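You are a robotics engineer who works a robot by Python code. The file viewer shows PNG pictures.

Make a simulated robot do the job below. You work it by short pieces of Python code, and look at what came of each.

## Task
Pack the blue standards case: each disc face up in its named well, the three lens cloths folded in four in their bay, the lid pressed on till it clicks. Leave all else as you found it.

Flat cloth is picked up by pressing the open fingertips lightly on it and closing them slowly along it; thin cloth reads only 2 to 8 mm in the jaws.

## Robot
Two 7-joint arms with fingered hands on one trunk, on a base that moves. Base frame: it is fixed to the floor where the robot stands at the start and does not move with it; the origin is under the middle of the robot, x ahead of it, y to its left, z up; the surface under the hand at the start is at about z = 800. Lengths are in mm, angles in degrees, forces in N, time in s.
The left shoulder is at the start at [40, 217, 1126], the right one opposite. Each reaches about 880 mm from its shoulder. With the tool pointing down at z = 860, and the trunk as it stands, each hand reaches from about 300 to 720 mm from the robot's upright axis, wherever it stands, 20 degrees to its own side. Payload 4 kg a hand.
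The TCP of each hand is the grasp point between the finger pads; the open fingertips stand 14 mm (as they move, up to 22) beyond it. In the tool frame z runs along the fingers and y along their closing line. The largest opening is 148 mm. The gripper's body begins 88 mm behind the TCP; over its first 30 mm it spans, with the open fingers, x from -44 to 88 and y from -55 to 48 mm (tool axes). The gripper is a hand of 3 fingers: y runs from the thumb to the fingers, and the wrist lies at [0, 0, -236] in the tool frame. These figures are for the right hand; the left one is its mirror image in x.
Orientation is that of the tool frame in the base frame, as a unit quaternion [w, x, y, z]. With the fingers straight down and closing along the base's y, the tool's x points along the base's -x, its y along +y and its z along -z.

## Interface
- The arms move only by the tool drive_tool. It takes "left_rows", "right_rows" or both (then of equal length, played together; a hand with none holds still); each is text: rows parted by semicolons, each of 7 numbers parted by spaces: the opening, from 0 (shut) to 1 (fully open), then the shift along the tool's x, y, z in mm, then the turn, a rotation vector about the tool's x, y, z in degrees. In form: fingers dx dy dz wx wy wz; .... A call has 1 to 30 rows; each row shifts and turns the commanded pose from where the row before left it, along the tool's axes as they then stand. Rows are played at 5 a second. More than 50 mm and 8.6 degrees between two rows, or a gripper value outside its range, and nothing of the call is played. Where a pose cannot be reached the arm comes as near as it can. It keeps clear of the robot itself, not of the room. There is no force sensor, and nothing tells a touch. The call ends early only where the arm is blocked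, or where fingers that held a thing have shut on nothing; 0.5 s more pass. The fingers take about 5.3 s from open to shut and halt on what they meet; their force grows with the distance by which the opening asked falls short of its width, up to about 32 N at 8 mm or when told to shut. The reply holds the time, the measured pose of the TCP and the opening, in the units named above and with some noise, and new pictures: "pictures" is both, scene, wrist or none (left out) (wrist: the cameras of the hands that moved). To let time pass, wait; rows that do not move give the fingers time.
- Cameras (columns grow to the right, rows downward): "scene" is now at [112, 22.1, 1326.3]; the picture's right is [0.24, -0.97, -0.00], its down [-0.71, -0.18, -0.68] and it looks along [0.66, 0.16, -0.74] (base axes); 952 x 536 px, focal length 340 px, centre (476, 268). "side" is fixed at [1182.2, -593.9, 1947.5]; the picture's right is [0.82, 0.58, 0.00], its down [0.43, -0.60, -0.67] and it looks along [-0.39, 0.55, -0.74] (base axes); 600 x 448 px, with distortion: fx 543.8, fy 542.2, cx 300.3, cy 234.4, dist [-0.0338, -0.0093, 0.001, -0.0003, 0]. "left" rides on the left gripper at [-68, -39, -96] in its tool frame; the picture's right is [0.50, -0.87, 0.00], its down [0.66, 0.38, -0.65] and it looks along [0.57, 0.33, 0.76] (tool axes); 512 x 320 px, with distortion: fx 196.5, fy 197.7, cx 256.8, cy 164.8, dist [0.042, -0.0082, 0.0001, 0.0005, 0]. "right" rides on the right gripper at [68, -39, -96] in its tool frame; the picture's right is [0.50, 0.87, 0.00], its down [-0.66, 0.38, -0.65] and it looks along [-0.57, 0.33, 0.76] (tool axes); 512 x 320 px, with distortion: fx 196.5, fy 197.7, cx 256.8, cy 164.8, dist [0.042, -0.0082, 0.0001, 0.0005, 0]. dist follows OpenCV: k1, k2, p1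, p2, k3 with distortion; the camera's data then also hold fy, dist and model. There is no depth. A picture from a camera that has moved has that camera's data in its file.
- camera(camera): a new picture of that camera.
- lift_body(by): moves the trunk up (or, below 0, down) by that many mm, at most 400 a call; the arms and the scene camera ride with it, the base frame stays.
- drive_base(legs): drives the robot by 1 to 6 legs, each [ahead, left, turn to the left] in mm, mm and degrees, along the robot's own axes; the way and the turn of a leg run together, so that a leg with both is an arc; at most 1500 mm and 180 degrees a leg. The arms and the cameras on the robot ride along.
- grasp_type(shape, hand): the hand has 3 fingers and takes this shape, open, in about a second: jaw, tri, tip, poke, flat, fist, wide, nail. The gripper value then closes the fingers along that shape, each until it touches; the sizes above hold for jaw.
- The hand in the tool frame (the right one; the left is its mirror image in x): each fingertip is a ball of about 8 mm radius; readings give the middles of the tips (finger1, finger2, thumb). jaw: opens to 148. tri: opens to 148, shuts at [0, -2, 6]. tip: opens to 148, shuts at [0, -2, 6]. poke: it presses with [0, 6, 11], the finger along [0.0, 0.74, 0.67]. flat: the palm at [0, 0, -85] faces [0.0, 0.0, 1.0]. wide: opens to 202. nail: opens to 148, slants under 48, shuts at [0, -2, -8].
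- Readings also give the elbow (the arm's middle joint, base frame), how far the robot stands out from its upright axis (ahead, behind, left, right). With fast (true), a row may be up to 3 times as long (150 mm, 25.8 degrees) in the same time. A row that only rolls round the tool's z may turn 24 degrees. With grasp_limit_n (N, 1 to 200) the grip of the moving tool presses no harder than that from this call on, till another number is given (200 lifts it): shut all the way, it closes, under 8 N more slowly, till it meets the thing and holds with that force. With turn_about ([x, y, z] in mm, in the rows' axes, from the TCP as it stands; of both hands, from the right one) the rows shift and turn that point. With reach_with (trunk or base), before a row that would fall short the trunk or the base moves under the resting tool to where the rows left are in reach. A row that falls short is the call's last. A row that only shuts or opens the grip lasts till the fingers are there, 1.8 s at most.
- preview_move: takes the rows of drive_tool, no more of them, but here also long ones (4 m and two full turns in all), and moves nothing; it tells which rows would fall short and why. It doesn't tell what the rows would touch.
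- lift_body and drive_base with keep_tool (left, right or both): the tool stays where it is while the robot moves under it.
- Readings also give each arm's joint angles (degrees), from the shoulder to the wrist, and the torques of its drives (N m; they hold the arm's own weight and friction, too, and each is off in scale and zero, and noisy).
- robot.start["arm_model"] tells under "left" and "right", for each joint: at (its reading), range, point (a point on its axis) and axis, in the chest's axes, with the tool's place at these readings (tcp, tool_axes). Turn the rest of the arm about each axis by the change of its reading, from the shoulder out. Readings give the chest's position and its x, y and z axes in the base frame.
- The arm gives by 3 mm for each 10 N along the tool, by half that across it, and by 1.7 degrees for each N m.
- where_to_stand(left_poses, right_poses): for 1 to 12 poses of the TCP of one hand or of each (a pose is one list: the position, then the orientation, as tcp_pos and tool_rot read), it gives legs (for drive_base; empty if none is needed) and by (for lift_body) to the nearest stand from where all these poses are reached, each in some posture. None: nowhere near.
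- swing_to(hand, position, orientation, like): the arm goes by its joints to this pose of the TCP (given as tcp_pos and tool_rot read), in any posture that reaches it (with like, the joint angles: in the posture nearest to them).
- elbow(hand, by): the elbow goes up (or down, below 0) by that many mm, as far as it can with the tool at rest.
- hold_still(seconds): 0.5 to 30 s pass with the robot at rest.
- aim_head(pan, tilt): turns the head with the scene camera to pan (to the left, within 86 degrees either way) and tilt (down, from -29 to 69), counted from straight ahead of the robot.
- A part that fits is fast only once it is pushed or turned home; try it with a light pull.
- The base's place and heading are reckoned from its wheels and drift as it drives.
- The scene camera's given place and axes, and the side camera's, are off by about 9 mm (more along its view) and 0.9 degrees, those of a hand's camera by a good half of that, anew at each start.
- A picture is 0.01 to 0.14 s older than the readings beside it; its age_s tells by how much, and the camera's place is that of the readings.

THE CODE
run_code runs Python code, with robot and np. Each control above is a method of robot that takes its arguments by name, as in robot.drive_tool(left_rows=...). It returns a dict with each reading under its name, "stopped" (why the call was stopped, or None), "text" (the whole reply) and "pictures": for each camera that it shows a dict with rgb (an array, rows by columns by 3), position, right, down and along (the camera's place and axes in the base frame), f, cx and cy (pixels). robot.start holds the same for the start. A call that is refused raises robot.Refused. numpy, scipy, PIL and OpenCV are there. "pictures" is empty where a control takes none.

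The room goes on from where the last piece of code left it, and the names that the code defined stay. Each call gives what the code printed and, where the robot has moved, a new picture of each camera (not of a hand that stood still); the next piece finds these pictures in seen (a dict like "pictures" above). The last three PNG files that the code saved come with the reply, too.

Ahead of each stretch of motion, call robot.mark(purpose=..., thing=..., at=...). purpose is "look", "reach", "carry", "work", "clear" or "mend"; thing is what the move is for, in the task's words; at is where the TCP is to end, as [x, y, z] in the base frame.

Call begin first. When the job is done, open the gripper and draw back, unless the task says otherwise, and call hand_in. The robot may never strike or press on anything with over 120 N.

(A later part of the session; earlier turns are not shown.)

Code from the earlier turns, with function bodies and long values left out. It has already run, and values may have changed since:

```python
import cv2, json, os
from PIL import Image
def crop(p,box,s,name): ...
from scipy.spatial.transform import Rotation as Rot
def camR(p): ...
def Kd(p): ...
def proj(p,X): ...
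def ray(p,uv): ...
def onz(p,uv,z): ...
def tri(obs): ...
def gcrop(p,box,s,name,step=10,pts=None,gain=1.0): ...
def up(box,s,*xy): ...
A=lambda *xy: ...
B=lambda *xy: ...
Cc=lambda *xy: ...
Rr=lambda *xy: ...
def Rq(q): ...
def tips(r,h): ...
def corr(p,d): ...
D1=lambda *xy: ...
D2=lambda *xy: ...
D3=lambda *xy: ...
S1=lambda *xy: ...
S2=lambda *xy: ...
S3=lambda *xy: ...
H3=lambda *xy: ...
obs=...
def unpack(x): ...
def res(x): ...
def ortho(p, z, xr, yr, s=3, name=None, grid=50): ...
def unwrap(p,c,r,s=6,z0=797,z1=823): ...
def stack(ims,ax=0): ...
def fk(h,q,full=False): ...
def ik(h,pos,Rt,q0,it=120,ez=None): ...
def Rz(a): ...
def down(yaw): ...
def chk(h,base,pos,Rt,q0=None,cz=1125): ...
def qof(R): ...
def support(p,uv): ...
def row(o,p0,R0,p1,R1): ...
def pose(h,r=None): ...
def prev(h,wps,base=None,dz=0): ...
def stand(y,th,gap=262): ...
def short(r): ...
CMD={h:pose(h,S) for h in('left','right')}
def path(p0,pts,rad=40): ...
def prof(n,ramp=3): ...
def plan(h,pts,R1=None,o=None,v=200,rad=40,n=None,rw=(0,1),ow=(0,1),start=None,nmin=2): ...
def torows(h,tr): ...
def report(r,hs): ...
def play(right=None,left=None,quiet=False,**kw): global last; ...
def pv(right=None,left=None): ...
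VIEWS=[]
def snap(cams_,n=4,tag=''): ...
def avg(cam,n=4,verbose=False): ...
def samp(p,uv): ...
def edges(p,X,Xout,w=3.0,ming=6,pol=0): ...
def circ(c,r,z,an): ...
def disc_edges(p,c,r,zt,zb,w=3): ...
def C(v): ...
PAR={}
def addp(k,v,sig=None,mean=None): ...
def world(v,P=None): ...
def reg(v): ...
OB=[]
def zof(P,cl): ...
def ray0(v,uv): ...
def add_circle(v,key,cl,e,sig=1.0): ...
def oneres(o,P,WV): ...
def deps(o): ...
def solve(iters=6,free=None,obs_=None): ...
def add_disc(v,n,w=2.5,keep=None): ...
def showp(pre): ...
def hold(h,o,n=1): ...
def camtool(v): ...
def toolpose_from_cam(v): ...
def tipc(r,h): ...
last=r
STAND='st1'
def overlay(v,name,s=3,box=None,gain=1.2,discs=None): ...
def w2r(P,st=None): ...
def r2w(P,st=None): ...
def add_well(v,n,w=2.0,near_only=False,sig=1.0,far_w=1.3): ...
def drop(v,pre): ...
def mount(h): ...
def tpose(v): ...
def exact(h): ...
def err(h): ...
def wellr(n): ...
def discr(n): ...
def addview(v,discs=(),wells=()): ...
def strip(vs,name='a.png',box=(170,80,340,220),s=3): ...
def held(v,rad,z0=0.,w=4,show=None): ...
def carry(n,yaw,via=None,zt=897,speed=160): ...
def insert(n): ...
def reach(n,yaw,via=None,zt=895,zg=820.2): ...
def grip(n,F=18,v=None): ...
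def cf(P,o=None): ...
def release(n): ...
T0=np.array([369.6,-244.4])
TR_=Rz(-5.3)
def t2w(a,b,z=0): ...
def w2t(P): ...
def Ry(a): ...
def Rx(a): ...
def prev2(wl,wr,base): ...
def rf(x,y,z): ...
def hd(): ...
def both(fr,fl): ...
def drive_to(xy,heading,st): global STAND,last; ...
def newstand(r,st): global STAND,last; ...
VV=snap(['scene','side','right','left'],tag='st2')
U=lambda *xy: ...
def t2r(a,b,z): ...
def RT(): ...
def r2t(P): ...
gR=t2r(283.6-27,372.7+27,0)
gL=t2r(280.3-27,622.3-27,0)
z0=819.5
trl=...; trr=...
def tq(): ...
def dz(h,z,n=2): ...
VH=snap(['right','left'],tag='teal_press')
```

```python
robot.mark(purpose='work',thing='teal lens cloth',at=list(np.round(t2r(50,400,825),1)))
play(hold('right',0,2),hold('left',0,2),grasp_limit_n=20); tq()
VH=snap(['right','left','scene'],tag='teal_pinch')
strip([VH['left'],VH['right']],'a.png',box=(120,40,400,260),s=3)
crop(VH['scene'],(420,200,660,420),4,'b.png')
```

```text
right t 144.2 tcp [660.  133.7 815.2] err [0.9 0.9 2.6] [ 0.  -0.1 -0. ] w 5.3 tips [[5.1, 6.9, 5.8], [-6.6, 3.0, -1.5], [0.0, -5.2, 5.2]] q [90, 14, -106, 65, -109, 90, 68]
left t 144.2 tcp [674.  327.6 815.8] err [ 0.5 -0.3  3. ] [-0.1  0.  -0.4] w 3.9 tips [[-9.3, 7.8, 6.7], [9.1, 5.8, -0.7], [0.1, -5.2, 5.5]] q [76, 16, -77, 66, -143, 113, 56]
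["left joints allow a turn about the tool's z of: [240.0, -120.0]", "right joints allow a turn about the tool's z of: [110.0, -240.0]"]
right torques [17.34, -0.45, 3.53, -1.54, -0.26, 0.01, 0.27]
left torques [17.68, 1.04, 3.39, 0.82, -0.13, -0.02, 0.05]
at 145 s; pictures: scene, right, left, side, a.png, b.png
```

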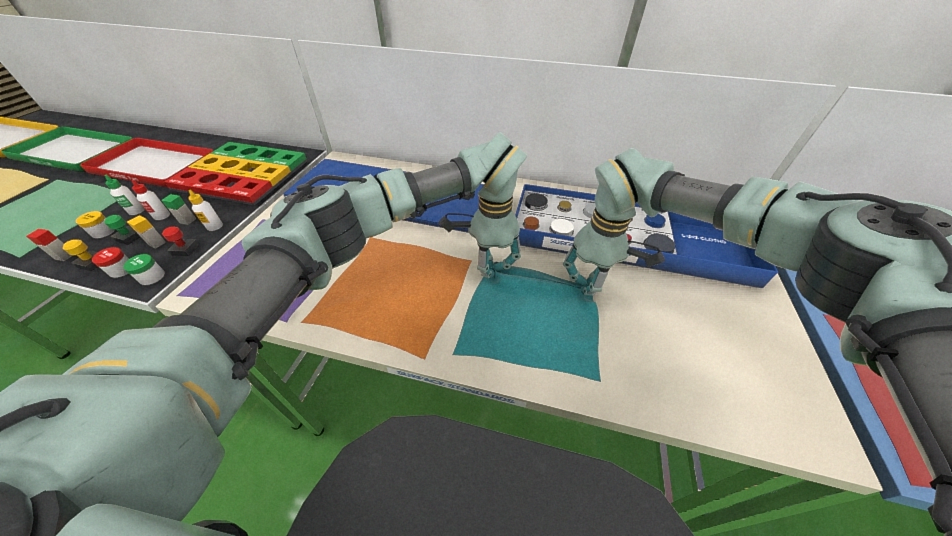

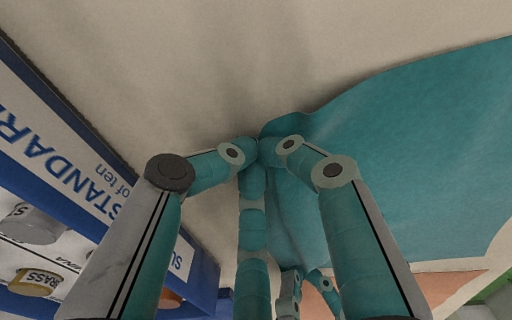

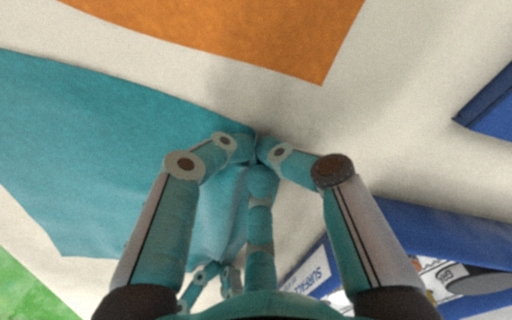

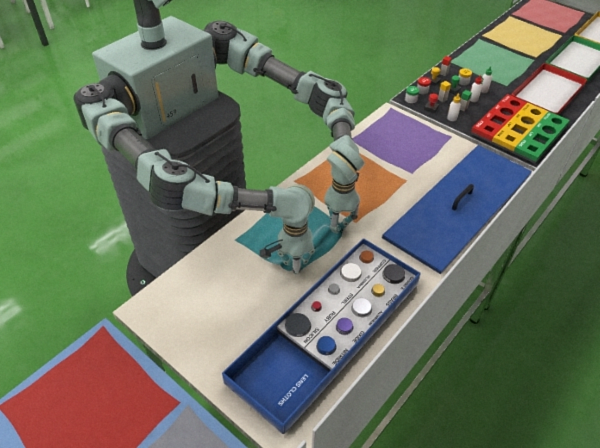

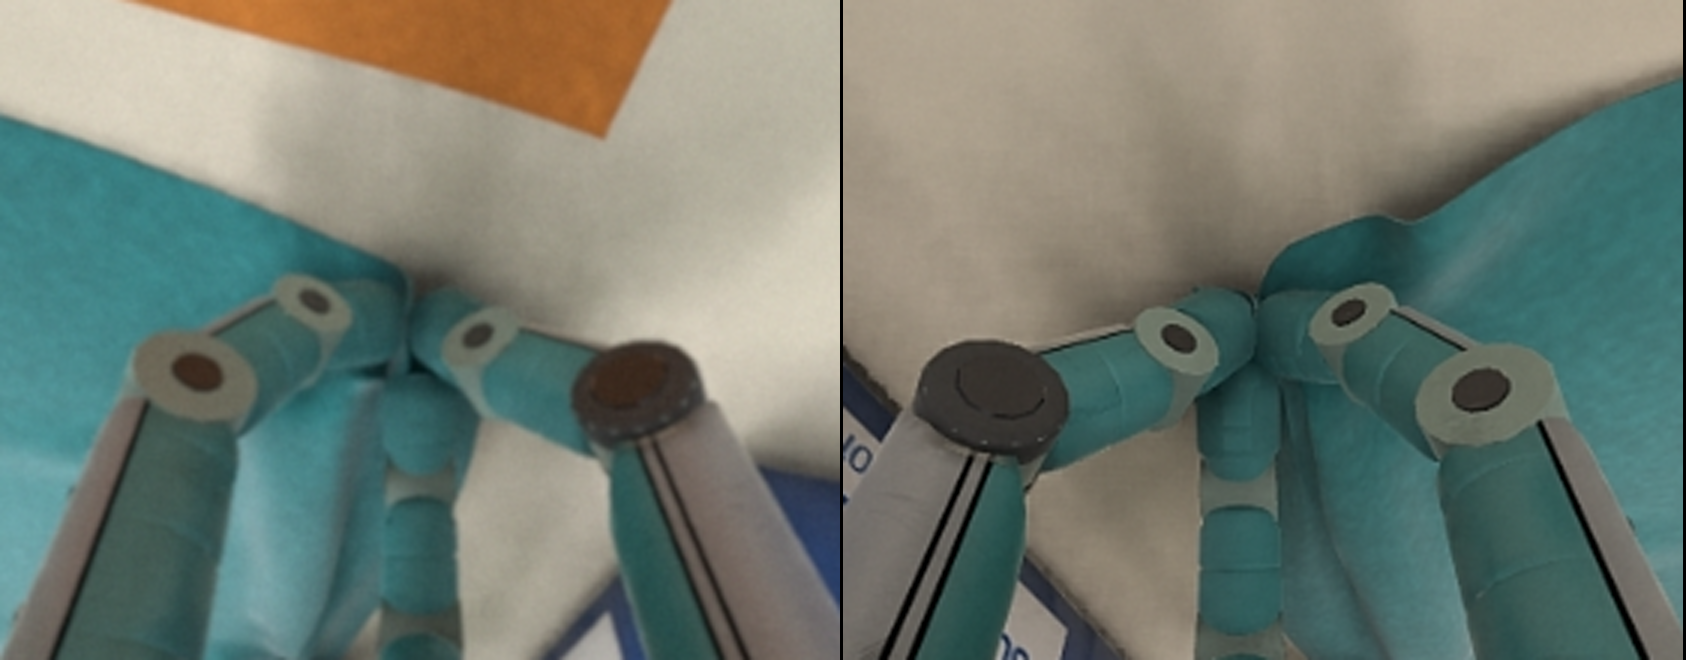

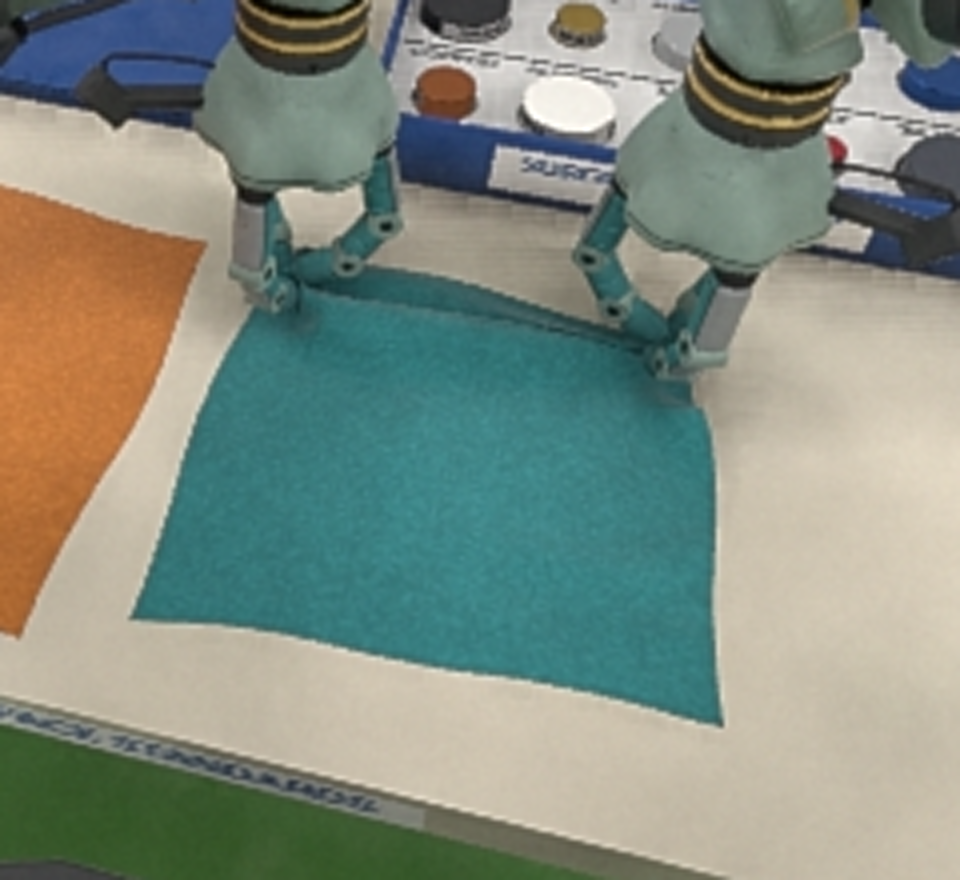

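```python
def cmdt(h): return r2t(CMD[h][0])
def pt2(h,pts):  # (a,z) keeping b
    b=cmdt(h)[1]; return [t2r(a,b,z) for a,z in pts]
YAW={'right':45,'left':135}
def two(pts,tilt,v=90,rad=40,o=None,**k):
    return both(*[ (lambda h:(lambda n:plan(h,pt2(h,pts),RT()@Ry(-tilt)@down(YAW[h]),v=v,rad=rad,n=n,o=o,**k)))(h) for h in('right','left')])
trr,trl=two([(245,860),(185,890)],15,rw=(.2,1))
print(len(trr),pv(trr,trl)); play(trr,trl)
VH=snap(['right','left','scene','side'],tag='teal_top')
strip([VH['left'],VH['right']],'a.png',box=(60,0,460,300),s=2)
i1=cv2.resize(VH['scene']['rgb'][210:410,420:660],None,fx=4,fy=4,interpolation=cv2.INTER_CUBIC); i2=cv2.resize(VH['side']['rgb'][170:290,220:370],None,fx=5,fy=5,interpolation=cv2.INTER_CUBIC)
Image.fromarray(stack([i1,i2],1)).save('b.png')
```

```text
9 every row is in reach
right t 149.6 tcp [588.3 139.4 890.2] err [0.6 0.1 0.2] [ 0.1 -0.1  0.1] w 3.1 tips [[4.5, 8.2, 6.1], [-7.5, 3.0, -0.3], [-0.1, -5.2, 5.7]] q [100, 26, -106, 105, -125, 88, 100]
left t 149.6 tcp [605.9 334.5 890.3] err [0.4 0.4 0.3] [-0.   0.3  0.1] w 3.9 tips [[-6.5, 9.1, 6.3], [9.1, 5.8, -0.7], [-0.2, -4.6, 5.1]] q [83, 28, -81, 106, -147, 114, 82]
["left joints allow a turn about the tool's z of: [280.0, -100.0]", "right joints allow a turn about the tool's z of: [100.0, -280.0]"]
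at 150 s; pictures: scene, right, left, side, a.png, b.png
```

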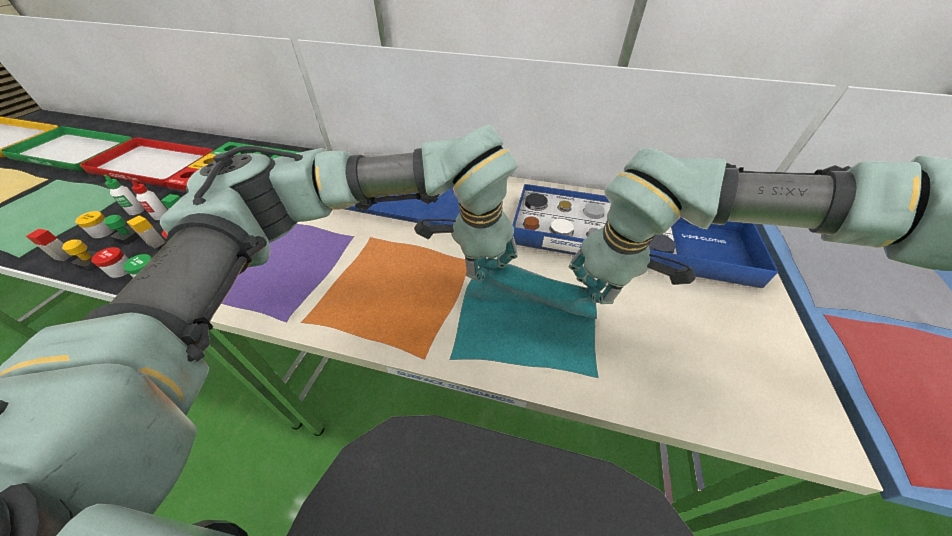

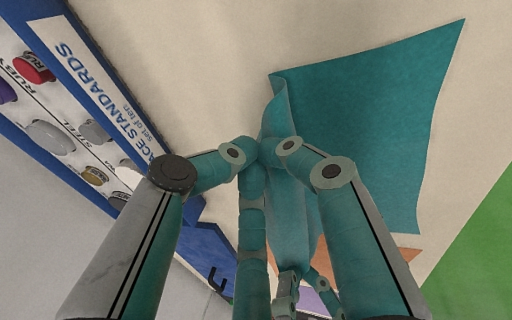

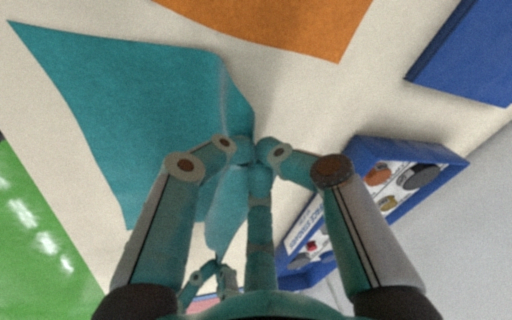

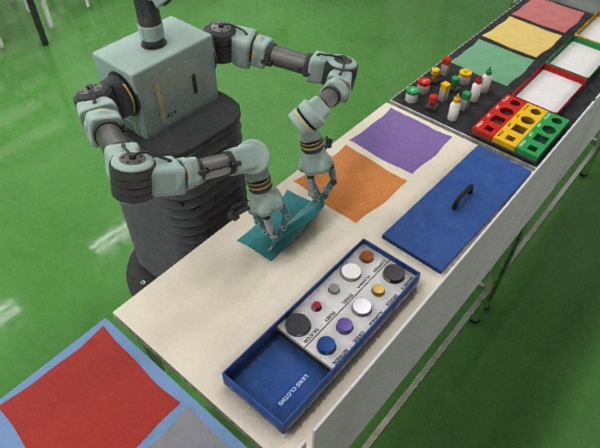

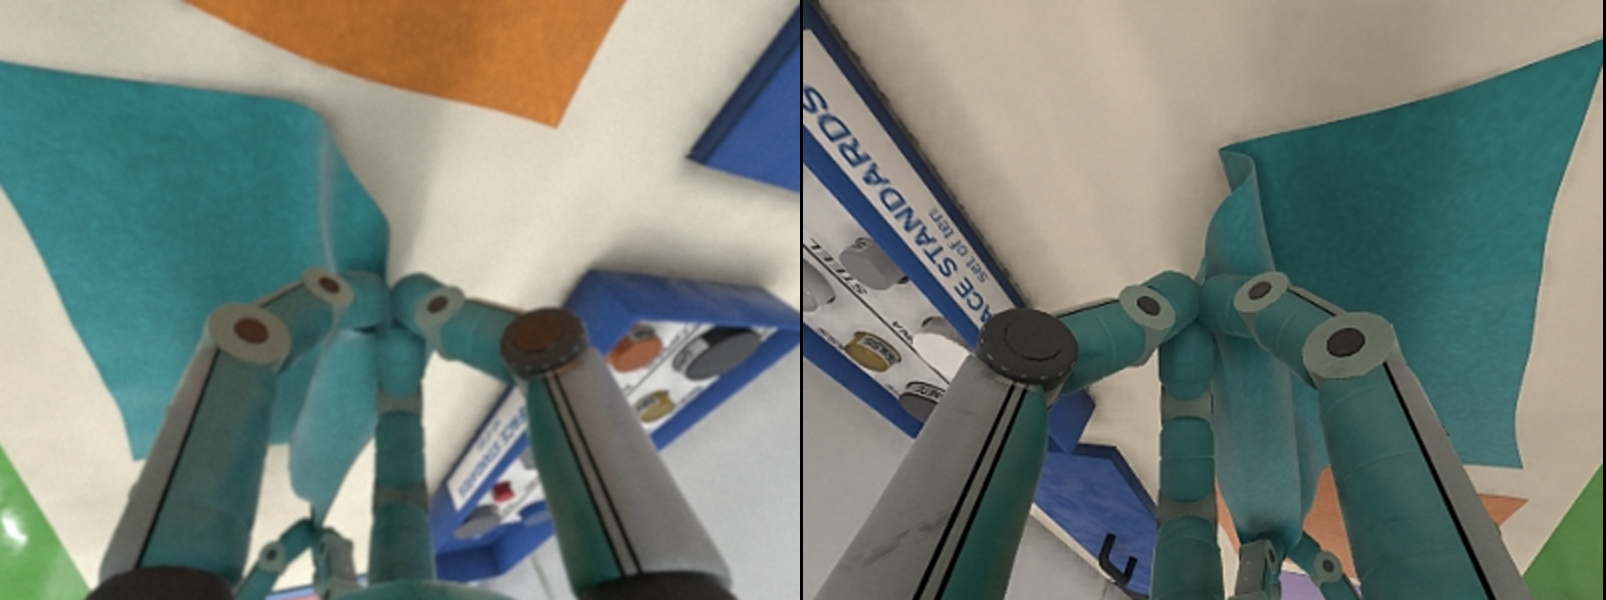

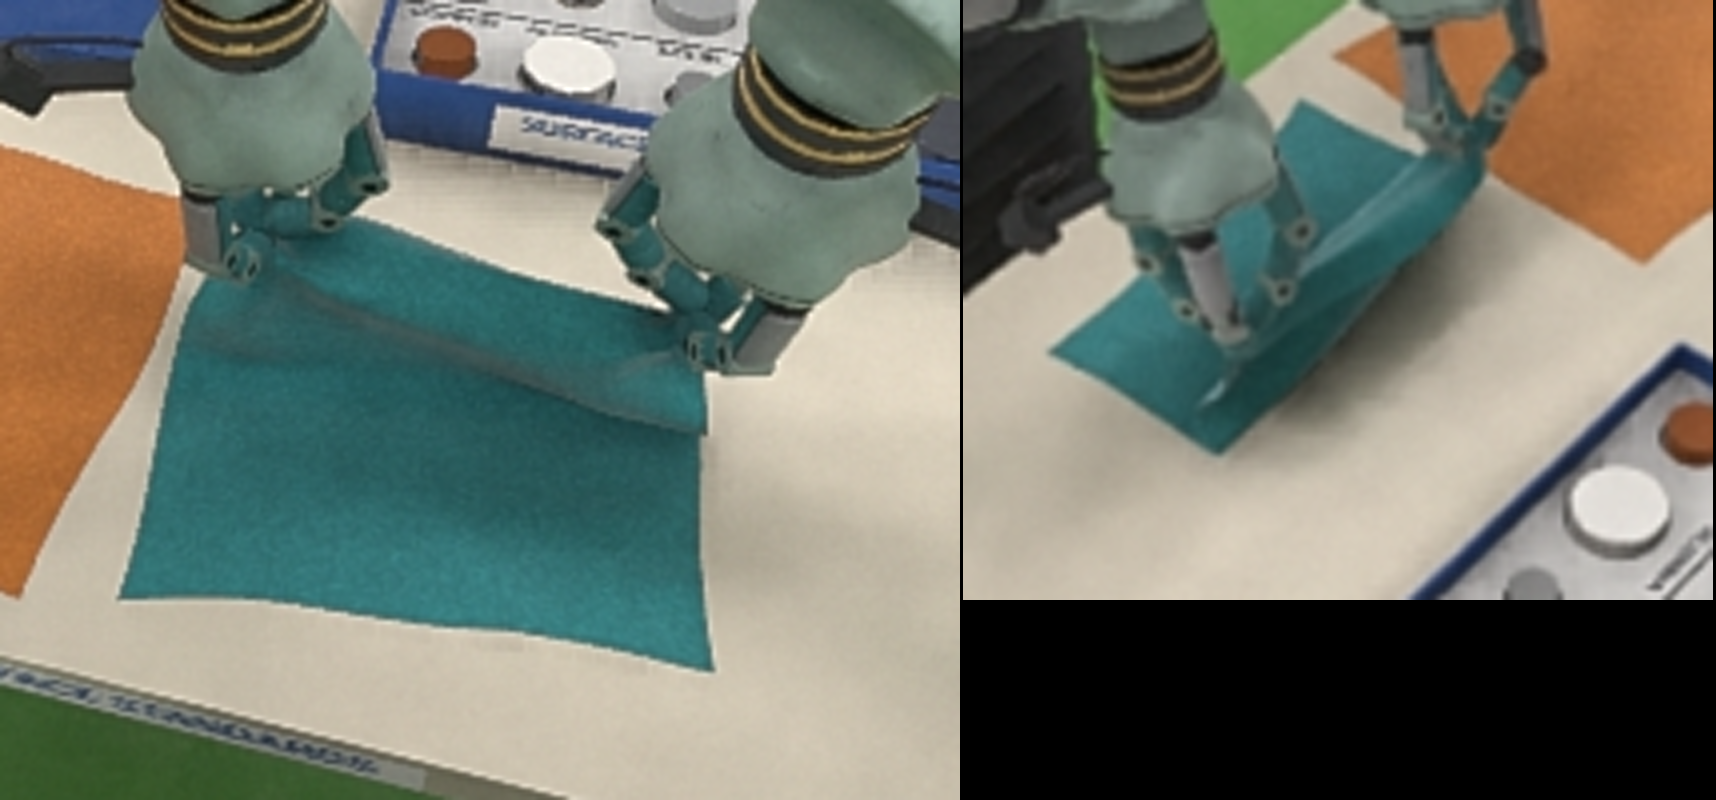

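```python
def tortho(v,z,ar,br,s=3,grid=25):
    q=world(reg(v)); aa=np.arange(ar[1],ar[0],-1/s); bb=np.arange(br[1],br[0],-1/s)
    AA,BB=np.meshgrid(aa,bb,indexing='ij'); X=np.c_[AA.ravel(),BB.ravel(),np.full(AA.size,z)]@TR_.T+np.r_[T0,0]
    Y=(X-q['position'])@camR(q).T; bad=(Y[:,2]<5)|(np.hypot(Y[:,0],Y[:,1])>1.9*Y[:,2])
    uv=proj(q,X).astype(np.float32); uv[bad]=-100
    im=cv2.remap(v['rgb'],uv[:,0].reshape(AA.shape),uv[:,1].reshape(AA.shape),cv2.INTER_CUBIC)
    if grid:
        for a in range(int(np.ceil(ar[0]/grid)*grid),int(ar[1]),grid):
            Y=int((ar[1]-a)*s); cv2.putText(im,str(a),(0,Y+4),0,.4,(255,0,0),1)
            for b in range(int(np.ceil(br[0]/grid)*grid),int(br[1]),grid): cv2.drawMarker(im,(int((br[1]-b)*s),Y),(255,255,0),cv2.MARKER_CROSS,4,1)
        for b in range(int(np.ceil(br[0]/grid)*grid),int(br[1]),grid): cv2.putText(im,str(b),(int((br[1]-b)*s)-12,12),0,.4,(255,0,0),1)
    return im
def px2t(v,uv,z=801): return w2t(onz(world(reg(v)),uv,z))
nl,nr=px2t(VH['scene'],up((420,210),4,(120,599),(714,670))); print(nl,nr)
an=(nl[0]+nr[0])/2
trr,trl=two([(125,882),(an+32,834)],30,v=80)
print(len(trr),pv(trr,trl)); play(trr,trl)
VH=snap(['right','left','scene','side'],tag='teal_lay')
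strip([VH['left'],VH['right']],'a.png',box=(60,0,460,300),s=2)
i1=tortho(VH['scene'],803,(-10,260),(340,660),2.7); i2=tortho(VH['side'],803,(-10,260),(340,660),2.7)
Image.fromarray(stack([i1,i2],1)).save('b.png')
```

```text
[ 35.1 618.7] [ 66.4 372.9]
11 every row is in reach
right t 152.5 tcp [486.  149.  833.7] err [ 0.1  0.4 -0.3] [-0.  -0.2 -0.1] w 3.1 tips [[4.5, 8.2, 6.1], [-7.5, 3.0, -0.3], [-0.1, -5.2, 5.7]] q [95, 24, -117, 136, -164, 100, 135]
left t 152.5 tcp [503.2 344.  833.9] err [-0.5  0.6 -0.1] [ 0.1 -0.1  0. ] w 3.9 tips [[-6.5, 9.1, 6.3], [9.1, 5.8, -0.7], [-0.2, -4.6, 5.1]] q [95, 26, -117, 137, -164, 100, 133]
["left joints allow a turn about the tool's z of: [340.0, -40.0]", "right joints allow a turn about the tool's z of: [40.0, -340.0]"]
at 153 s; pictures: scene, right, left, side, a.png, b.png
```

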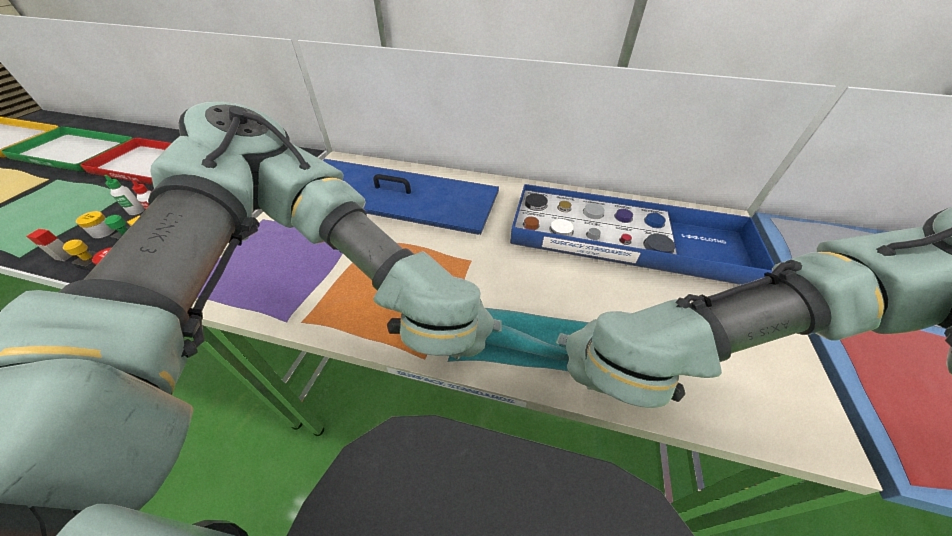

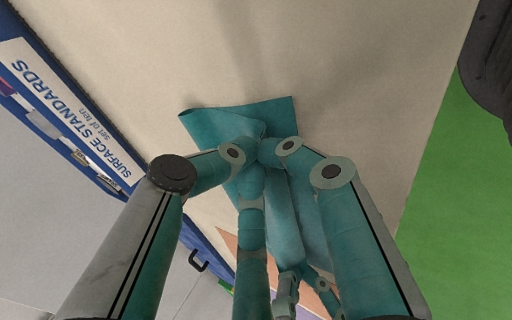

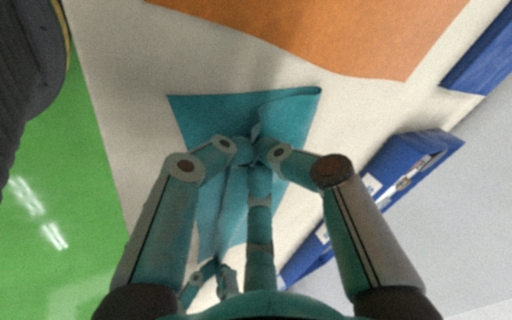

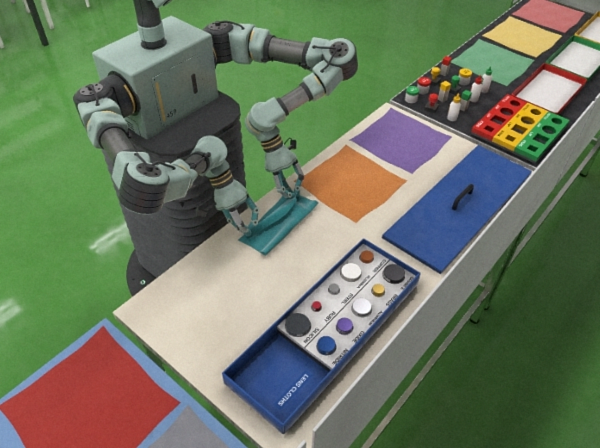

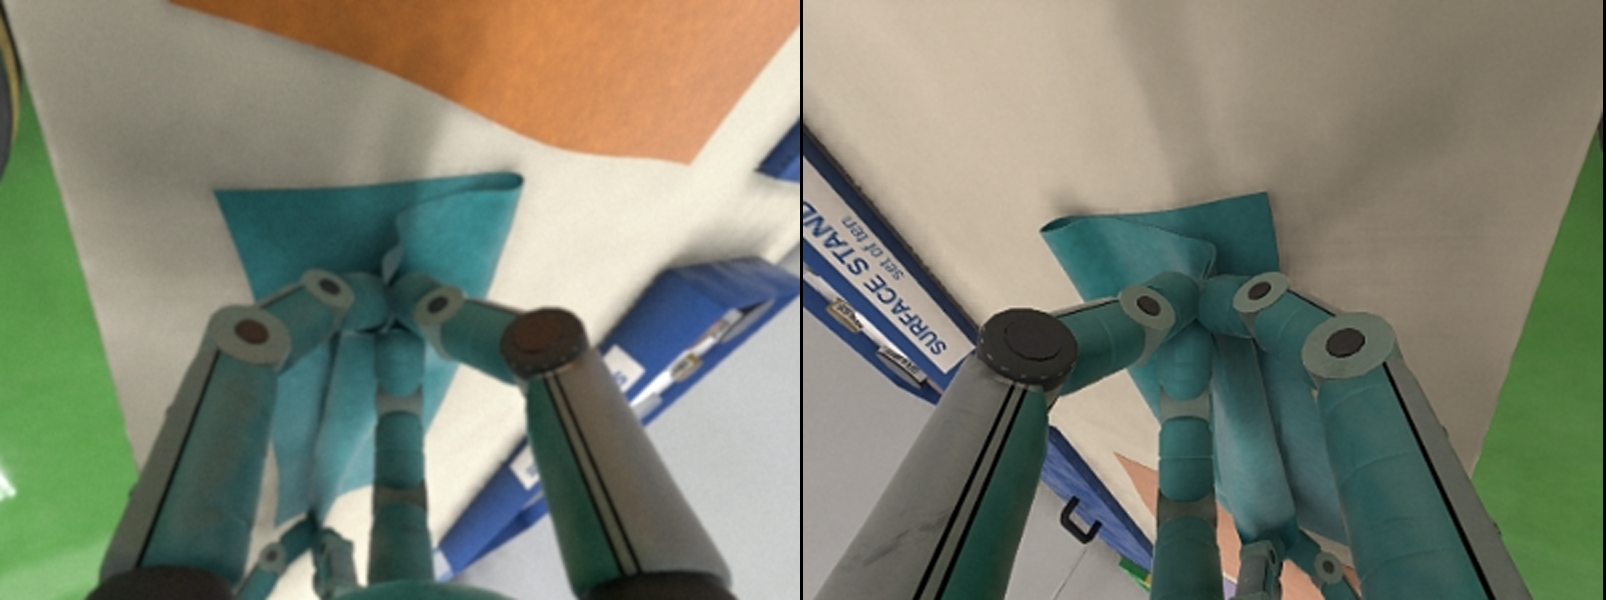

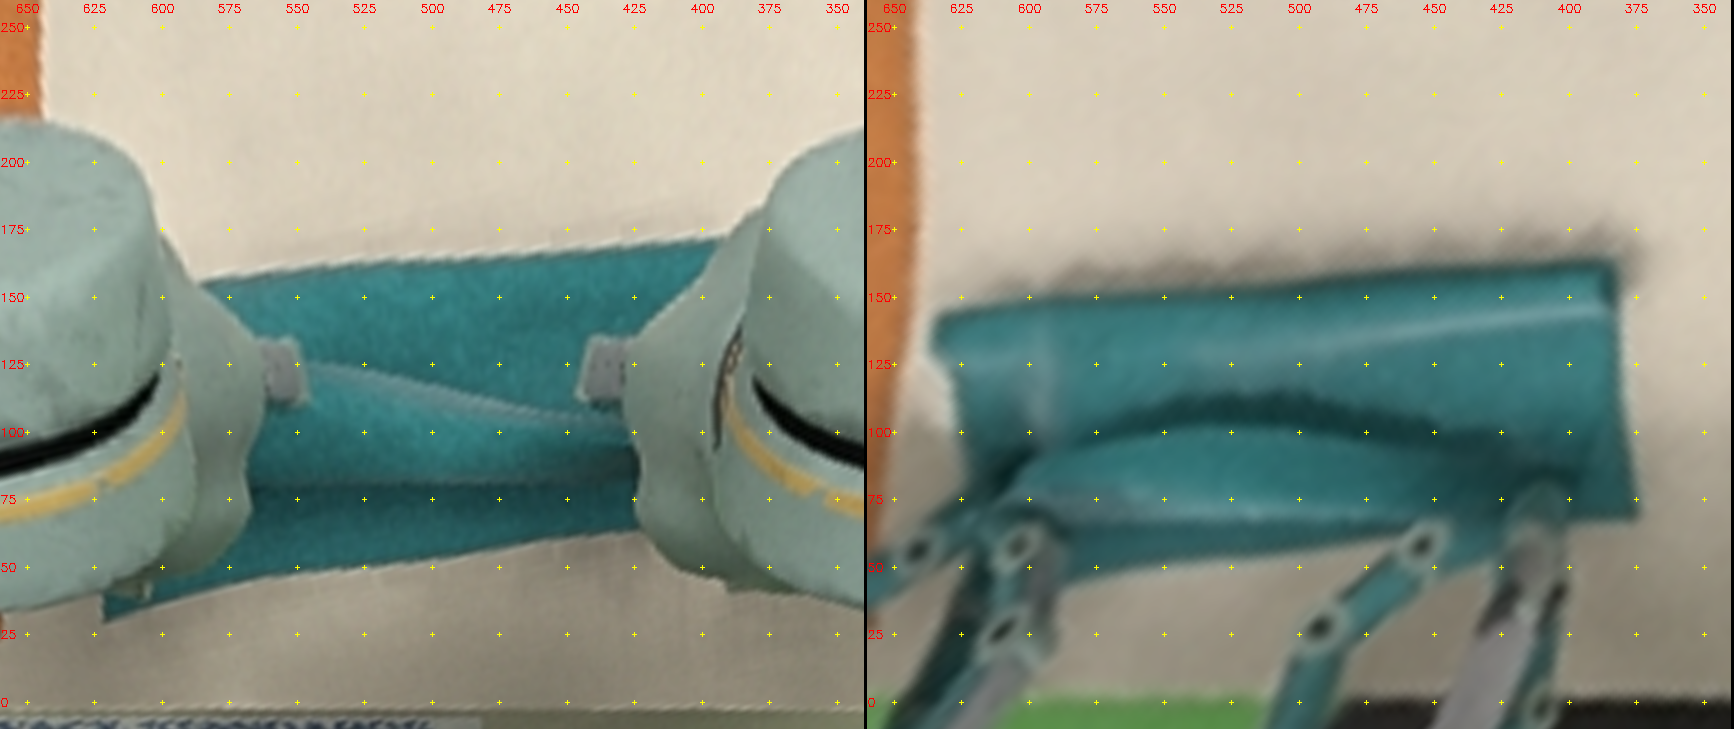

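```python
def prevt(wl,wr,o=.3):
    kw={}
    for h,wps in(('left',wl),('right',wr)):
        if not wps: continue
        p,R=CMD[h]; rows=[]
        for (a,b,z),Rt in wps:
            P=t2r(a,b,z); Rt=RT()@Rt; rows.append(row(o,p,R,P,Rt)); p,R=P,Rt
        kw[h+'_rows']=';'.join(rows)
    return [l[:230] for l in robot.preview_move(**kw)['text'].split('\n') if 'fingertips' not in l]
upl=[((150,596,900),Ry(-10)@down(135))]; upr=[((150,400,900),Ry(-10)@down(45))]
for d in(140,125,110,100,90):
    print(d,'side',prevt(upl+[((170,498+d/2,880),down(180)),((170,498+d/2,818),down(180))],upr+[((170,498-d/2,880),down(0)),((170,498-d/2,818),down(0))]))
for d in(140,125,110,100,90):
    print(d,'behind',prevt(upl+[((170+d/2,590,880),down(90)),((170+d/2,498,880),down(90)),((170+d/2,498,818),down(90))],upr+[((170-d/2,400,880),down(30)),((170-d/2,498,880),down(30)),((170-d/2,498,818),down(30))]))
print('D',prevt(upl+[((240,596,1035),down(135)),((115,596,905),down(135)),((215,596,820),down(135))],upr+[((240,400,1035),down(45)),((115,400,905),down(45)),((215,400,820),down(45))],0))
gcrop(VH['left'],(150,70,340,180),6,'a.png',gain=1.3); gcrop(VH['right'],(160,80,330,180),6,'b.png',gain=1.3)
```

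```text
140 side ['every row is in reach']
125 side ['every row is in reach']
110 side ['every row is in reach']
100 side ['left hand would fall short: row 3 (row 3: the arm would meet the other arm; short by 54.0 mm and 0.0 degrees; another posture of the arm reaches the last pose; with reach_with the robot looks for a place from which the rows are in', 'right hand would fall short: row 2, 3 (row 2: the arm would meet the other arm; short by 4.0 mm and 3.0 degrees; another posture of the arm reaches the last pose; with reach_with the robot looks for a place from which the rows are']
90 side ['every row is in reach']
140 behind ['every row is in reach']
125 behind ['every row is in reach']
110 behind ['every row is in reach']
100 behind ['left hand would fall short: row 3 (row 3: the arm would meet the other arm; short by 14.0 mm and 0.0 degrees; another posture of the arm reaches the last pose; with reach_with the robot looks for a place from which the rows are in', 'right hand would fall short: row 3, 4 (row 3: the arm would meet the other arm; short by 12.0 mm and 0.0 degrees; another posture of the arm reaches the last pose; with reach_with the robot looks for a place from which the rows ar']
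90 behind ['left hand would fall short: row 3 (row 3: the arm would meet the other arm; short by 13.0 mm and 0.0 degrees; another posture of the arm reaches the last pose; with reach_with the robot looks for a place from which the rows are in', 'right hand would fall short: row 3 (row 3: the arm would meet the other arm; short by 14.0 mm and 0.0 degrees; another posture of the arm reaches the last pose; with reach_with the robot looks for a place from which the rows are i']
D ['every row is in reach']
at 153 s; pictures: scene, side, a.png, b.png
```

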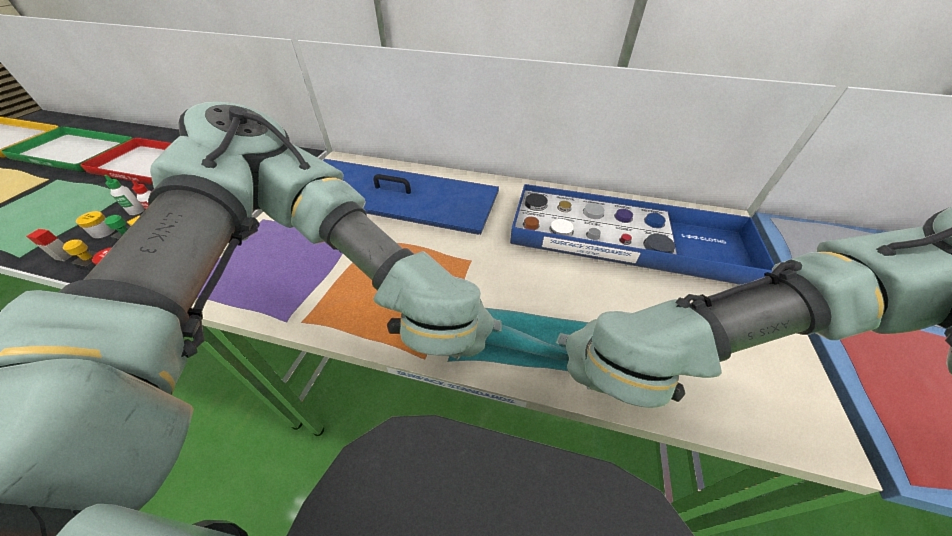

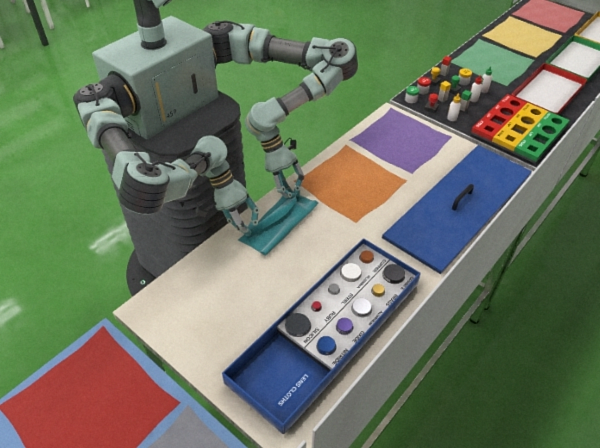

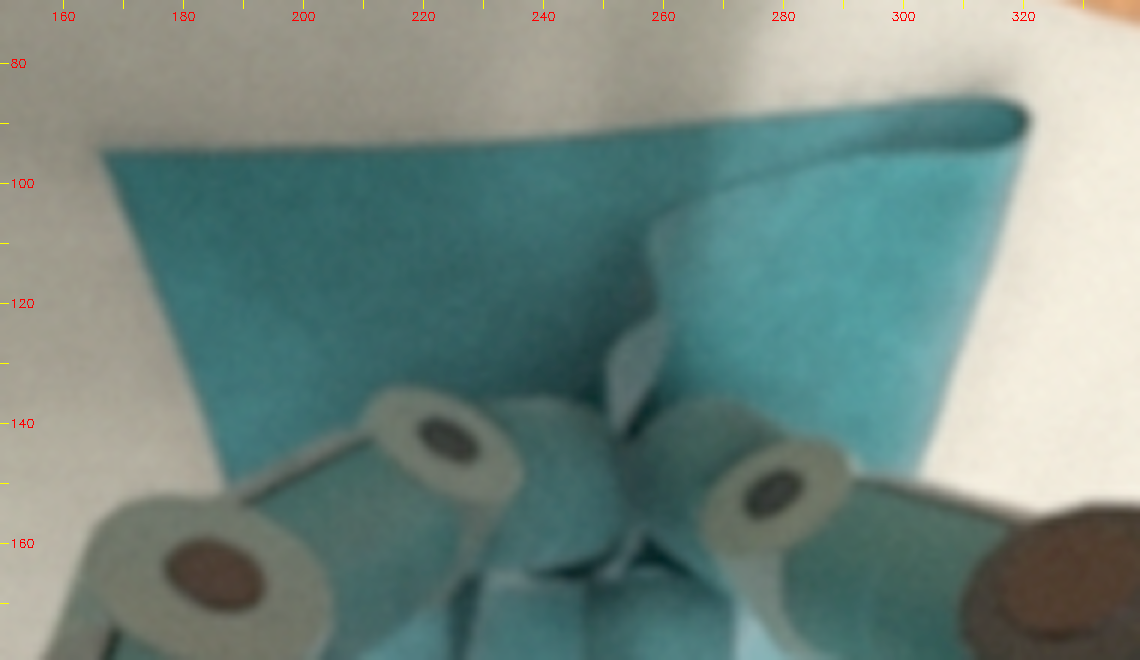

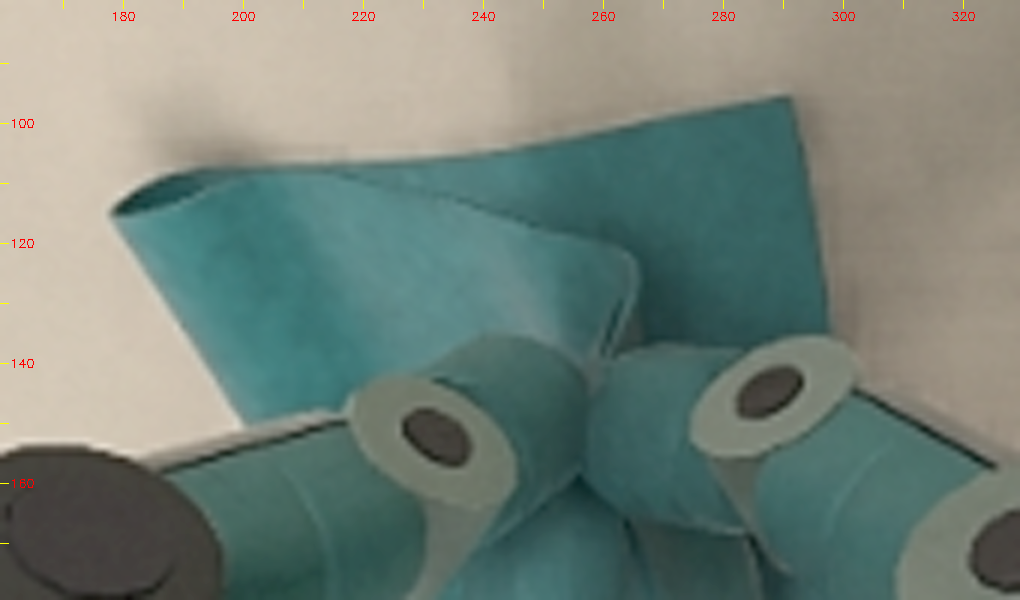

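```python
robot.mark(purpose='mend',thing='teal lens cloth',at=list(np.round(t2r(215,400,822),1)))
trr,trl=two([(110,940),(200,1048),(250,1048)],0,v=130,rad=70,rw=(0,.8))
print(len(trr),pv(trr,trl)); play(trr,trl)
VH=snap(['right','left','scene','side'],tag='teal_hang')
def zoom(v,c,wh,s):
    q=world(reg(v)); u=proj(q,t2w(*c))[0].astype(int); H_,W_=v['rgb'].shape[:2]
    x0=int(np.clip(u[0]-wh[0]//2,0,W_-wh[0])); y0=int(np.clip(u[1]-wh[1]//2,0,H_-wh[1]))
    print(v['cam'],'box',(x0,y0),'s',s)
    return cv2.resize(v['rgb'][y0:y0+wh[1],x0:x0+wh[0]],None,fx=s,fy=s,interpolation=cv2.INTER_CUBIC)
def look(VH,c,name='b.png'):
    Image.fromarray(stack([zoom(VH['scene'],c,(250,200),4),zoom(VH['side'],c,(150,160),5)],1)).save(name)
look(VH,(250,498,920))
strip([VH['left'],VH['right']],'a.png',box=(60,0,460,300),s=2)
```

```text
14 every row is in reach
right t 156.6 tcp [ 652.4  133.7 1047.8] err [-0.1  0.3 -0.2] [-0.1 -0.3 -0. ] w 2.8 tips [[4.5, 8.2, 6.1], [-7.3, 2.8, -1.4], [-0.1, -5.2, 5.7]] q [114, 13, -107, 62, -101, 111, 54]
left t 156.6 tcp [ 669.8  328.2 1047.7] err [-0.4  0.  -0.3] [ 0.  -0.   0.2] w 3.6 tips [[-6.5, 9.1, 6.3], [9.1, 5.8, -0.7], [-0.2, -4.6, 5.1]] q [114, 14, -107, 62, -102, 112, 53]
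["left joints allow a turn about the tool's z of: [220.0, -120.0]", "right joints allow a turn about the tool's z of: [120.0, -220.0]"]
scene box (420, 138) s 4
side box (242, 137) s 5
at 157 s; pictures: scene, right, left, side, b.png, a.png
```

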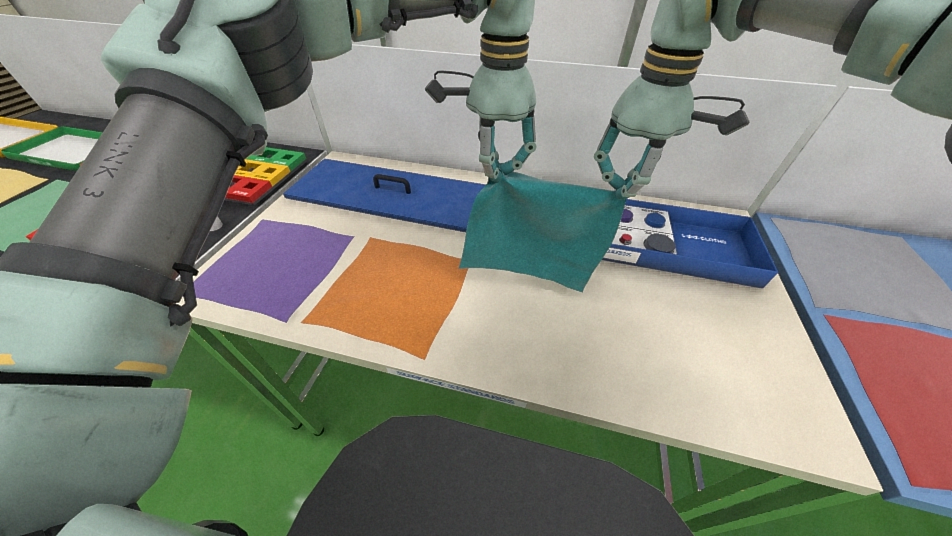

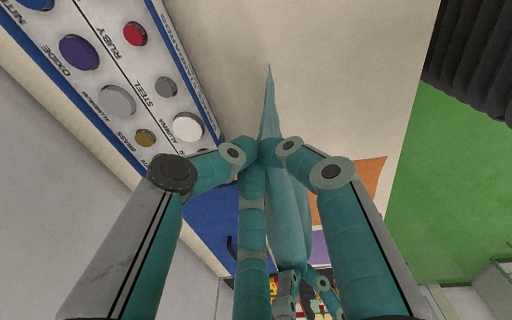

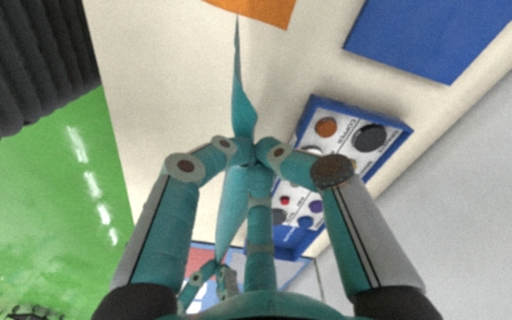

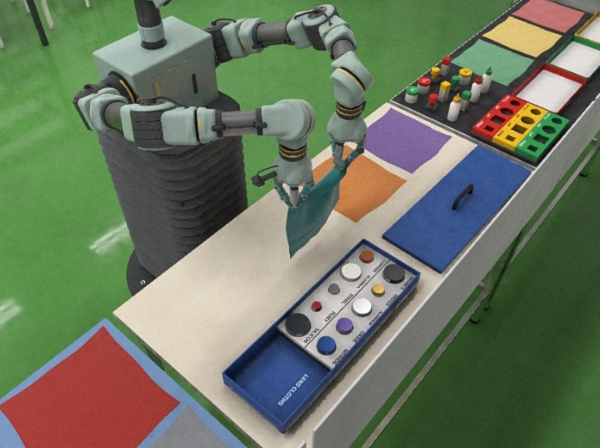

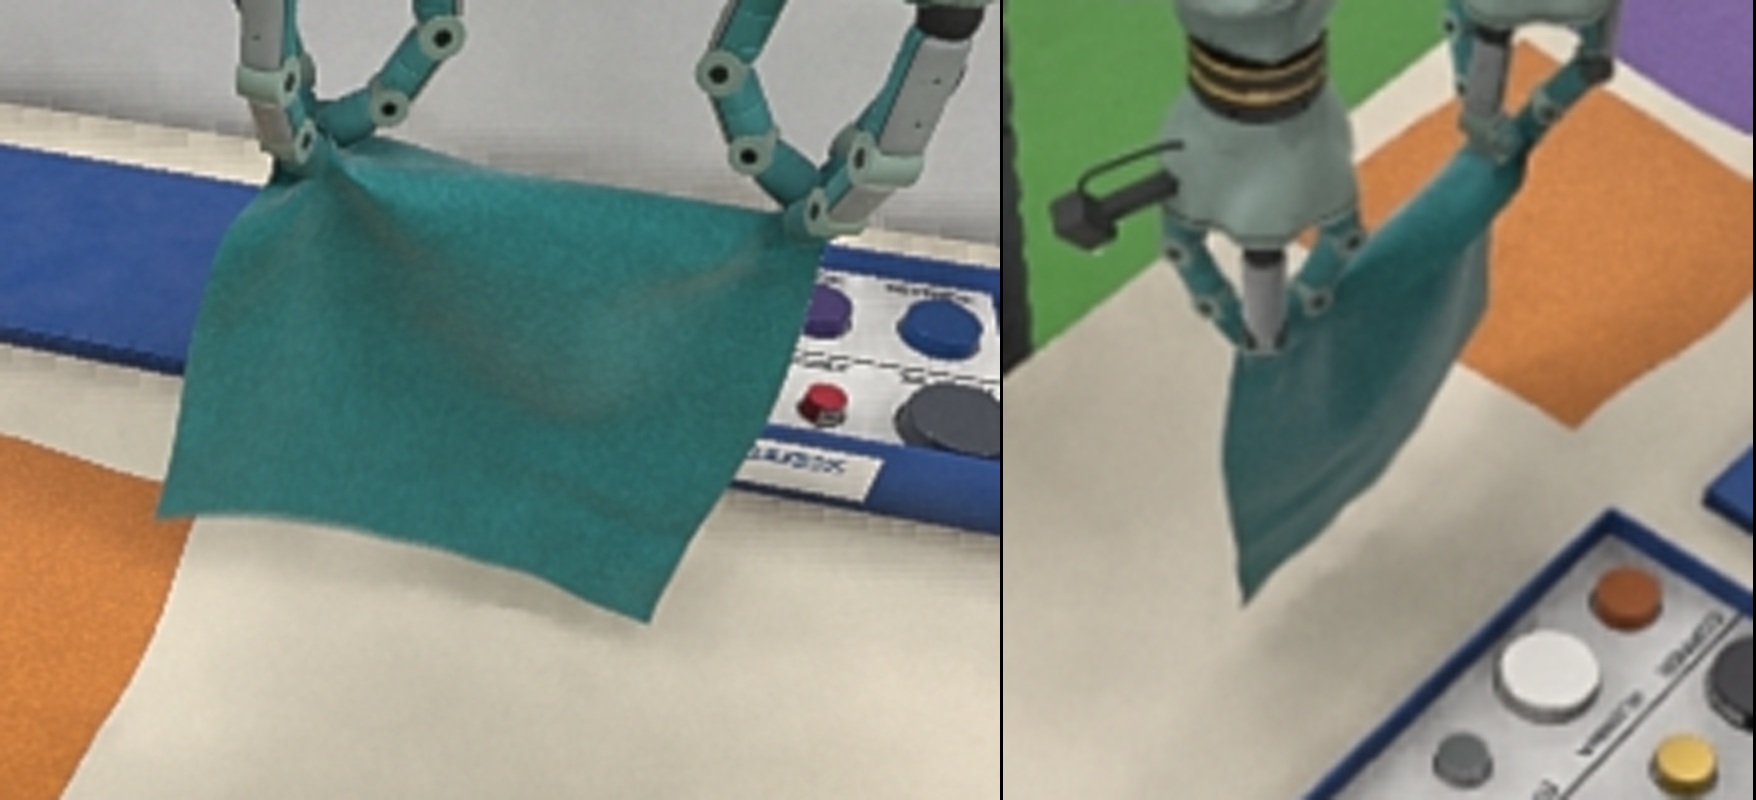

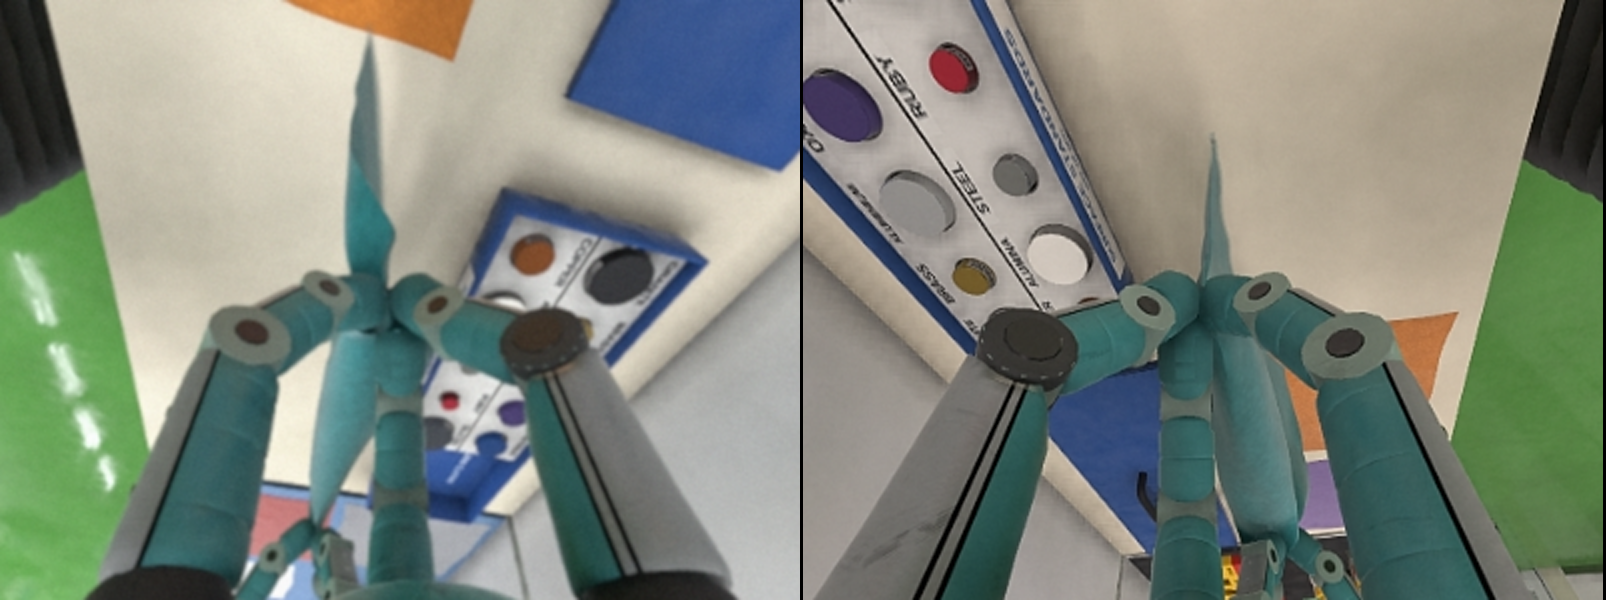

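```python
def trit(*o):
    X,e=tri([(world(reg(v)),uv) for v,uv in o]); return np.r_[w2t(X)[0],X[2]],np.round(np.abs(e).max(),1)
Rb,e1=trit((VH['scene'],up((420,138),4,(650,623))[0]),(VH['side'],up((242,137),5,(240,607))[0]),(VH['right'],up((60,0),2,(410,132))[0]))
Lb,e2=trit((VH['scene'],up((420,138),4,(159,518))[0]),(VH['left'],up((60,0),2,(370,33))[0]))
print(Rb,e1,Lb,e2,cmdt('right'),cmdt('left'))
```

```text
[232.3 409.8 816.7] 3.4 [213.  650.2 841. ] 2.3 [ 250.   399.7 1048. ] [ 250.   595.3 1048. ]
at 157 s; pictures: none, as the robot has not moved
```

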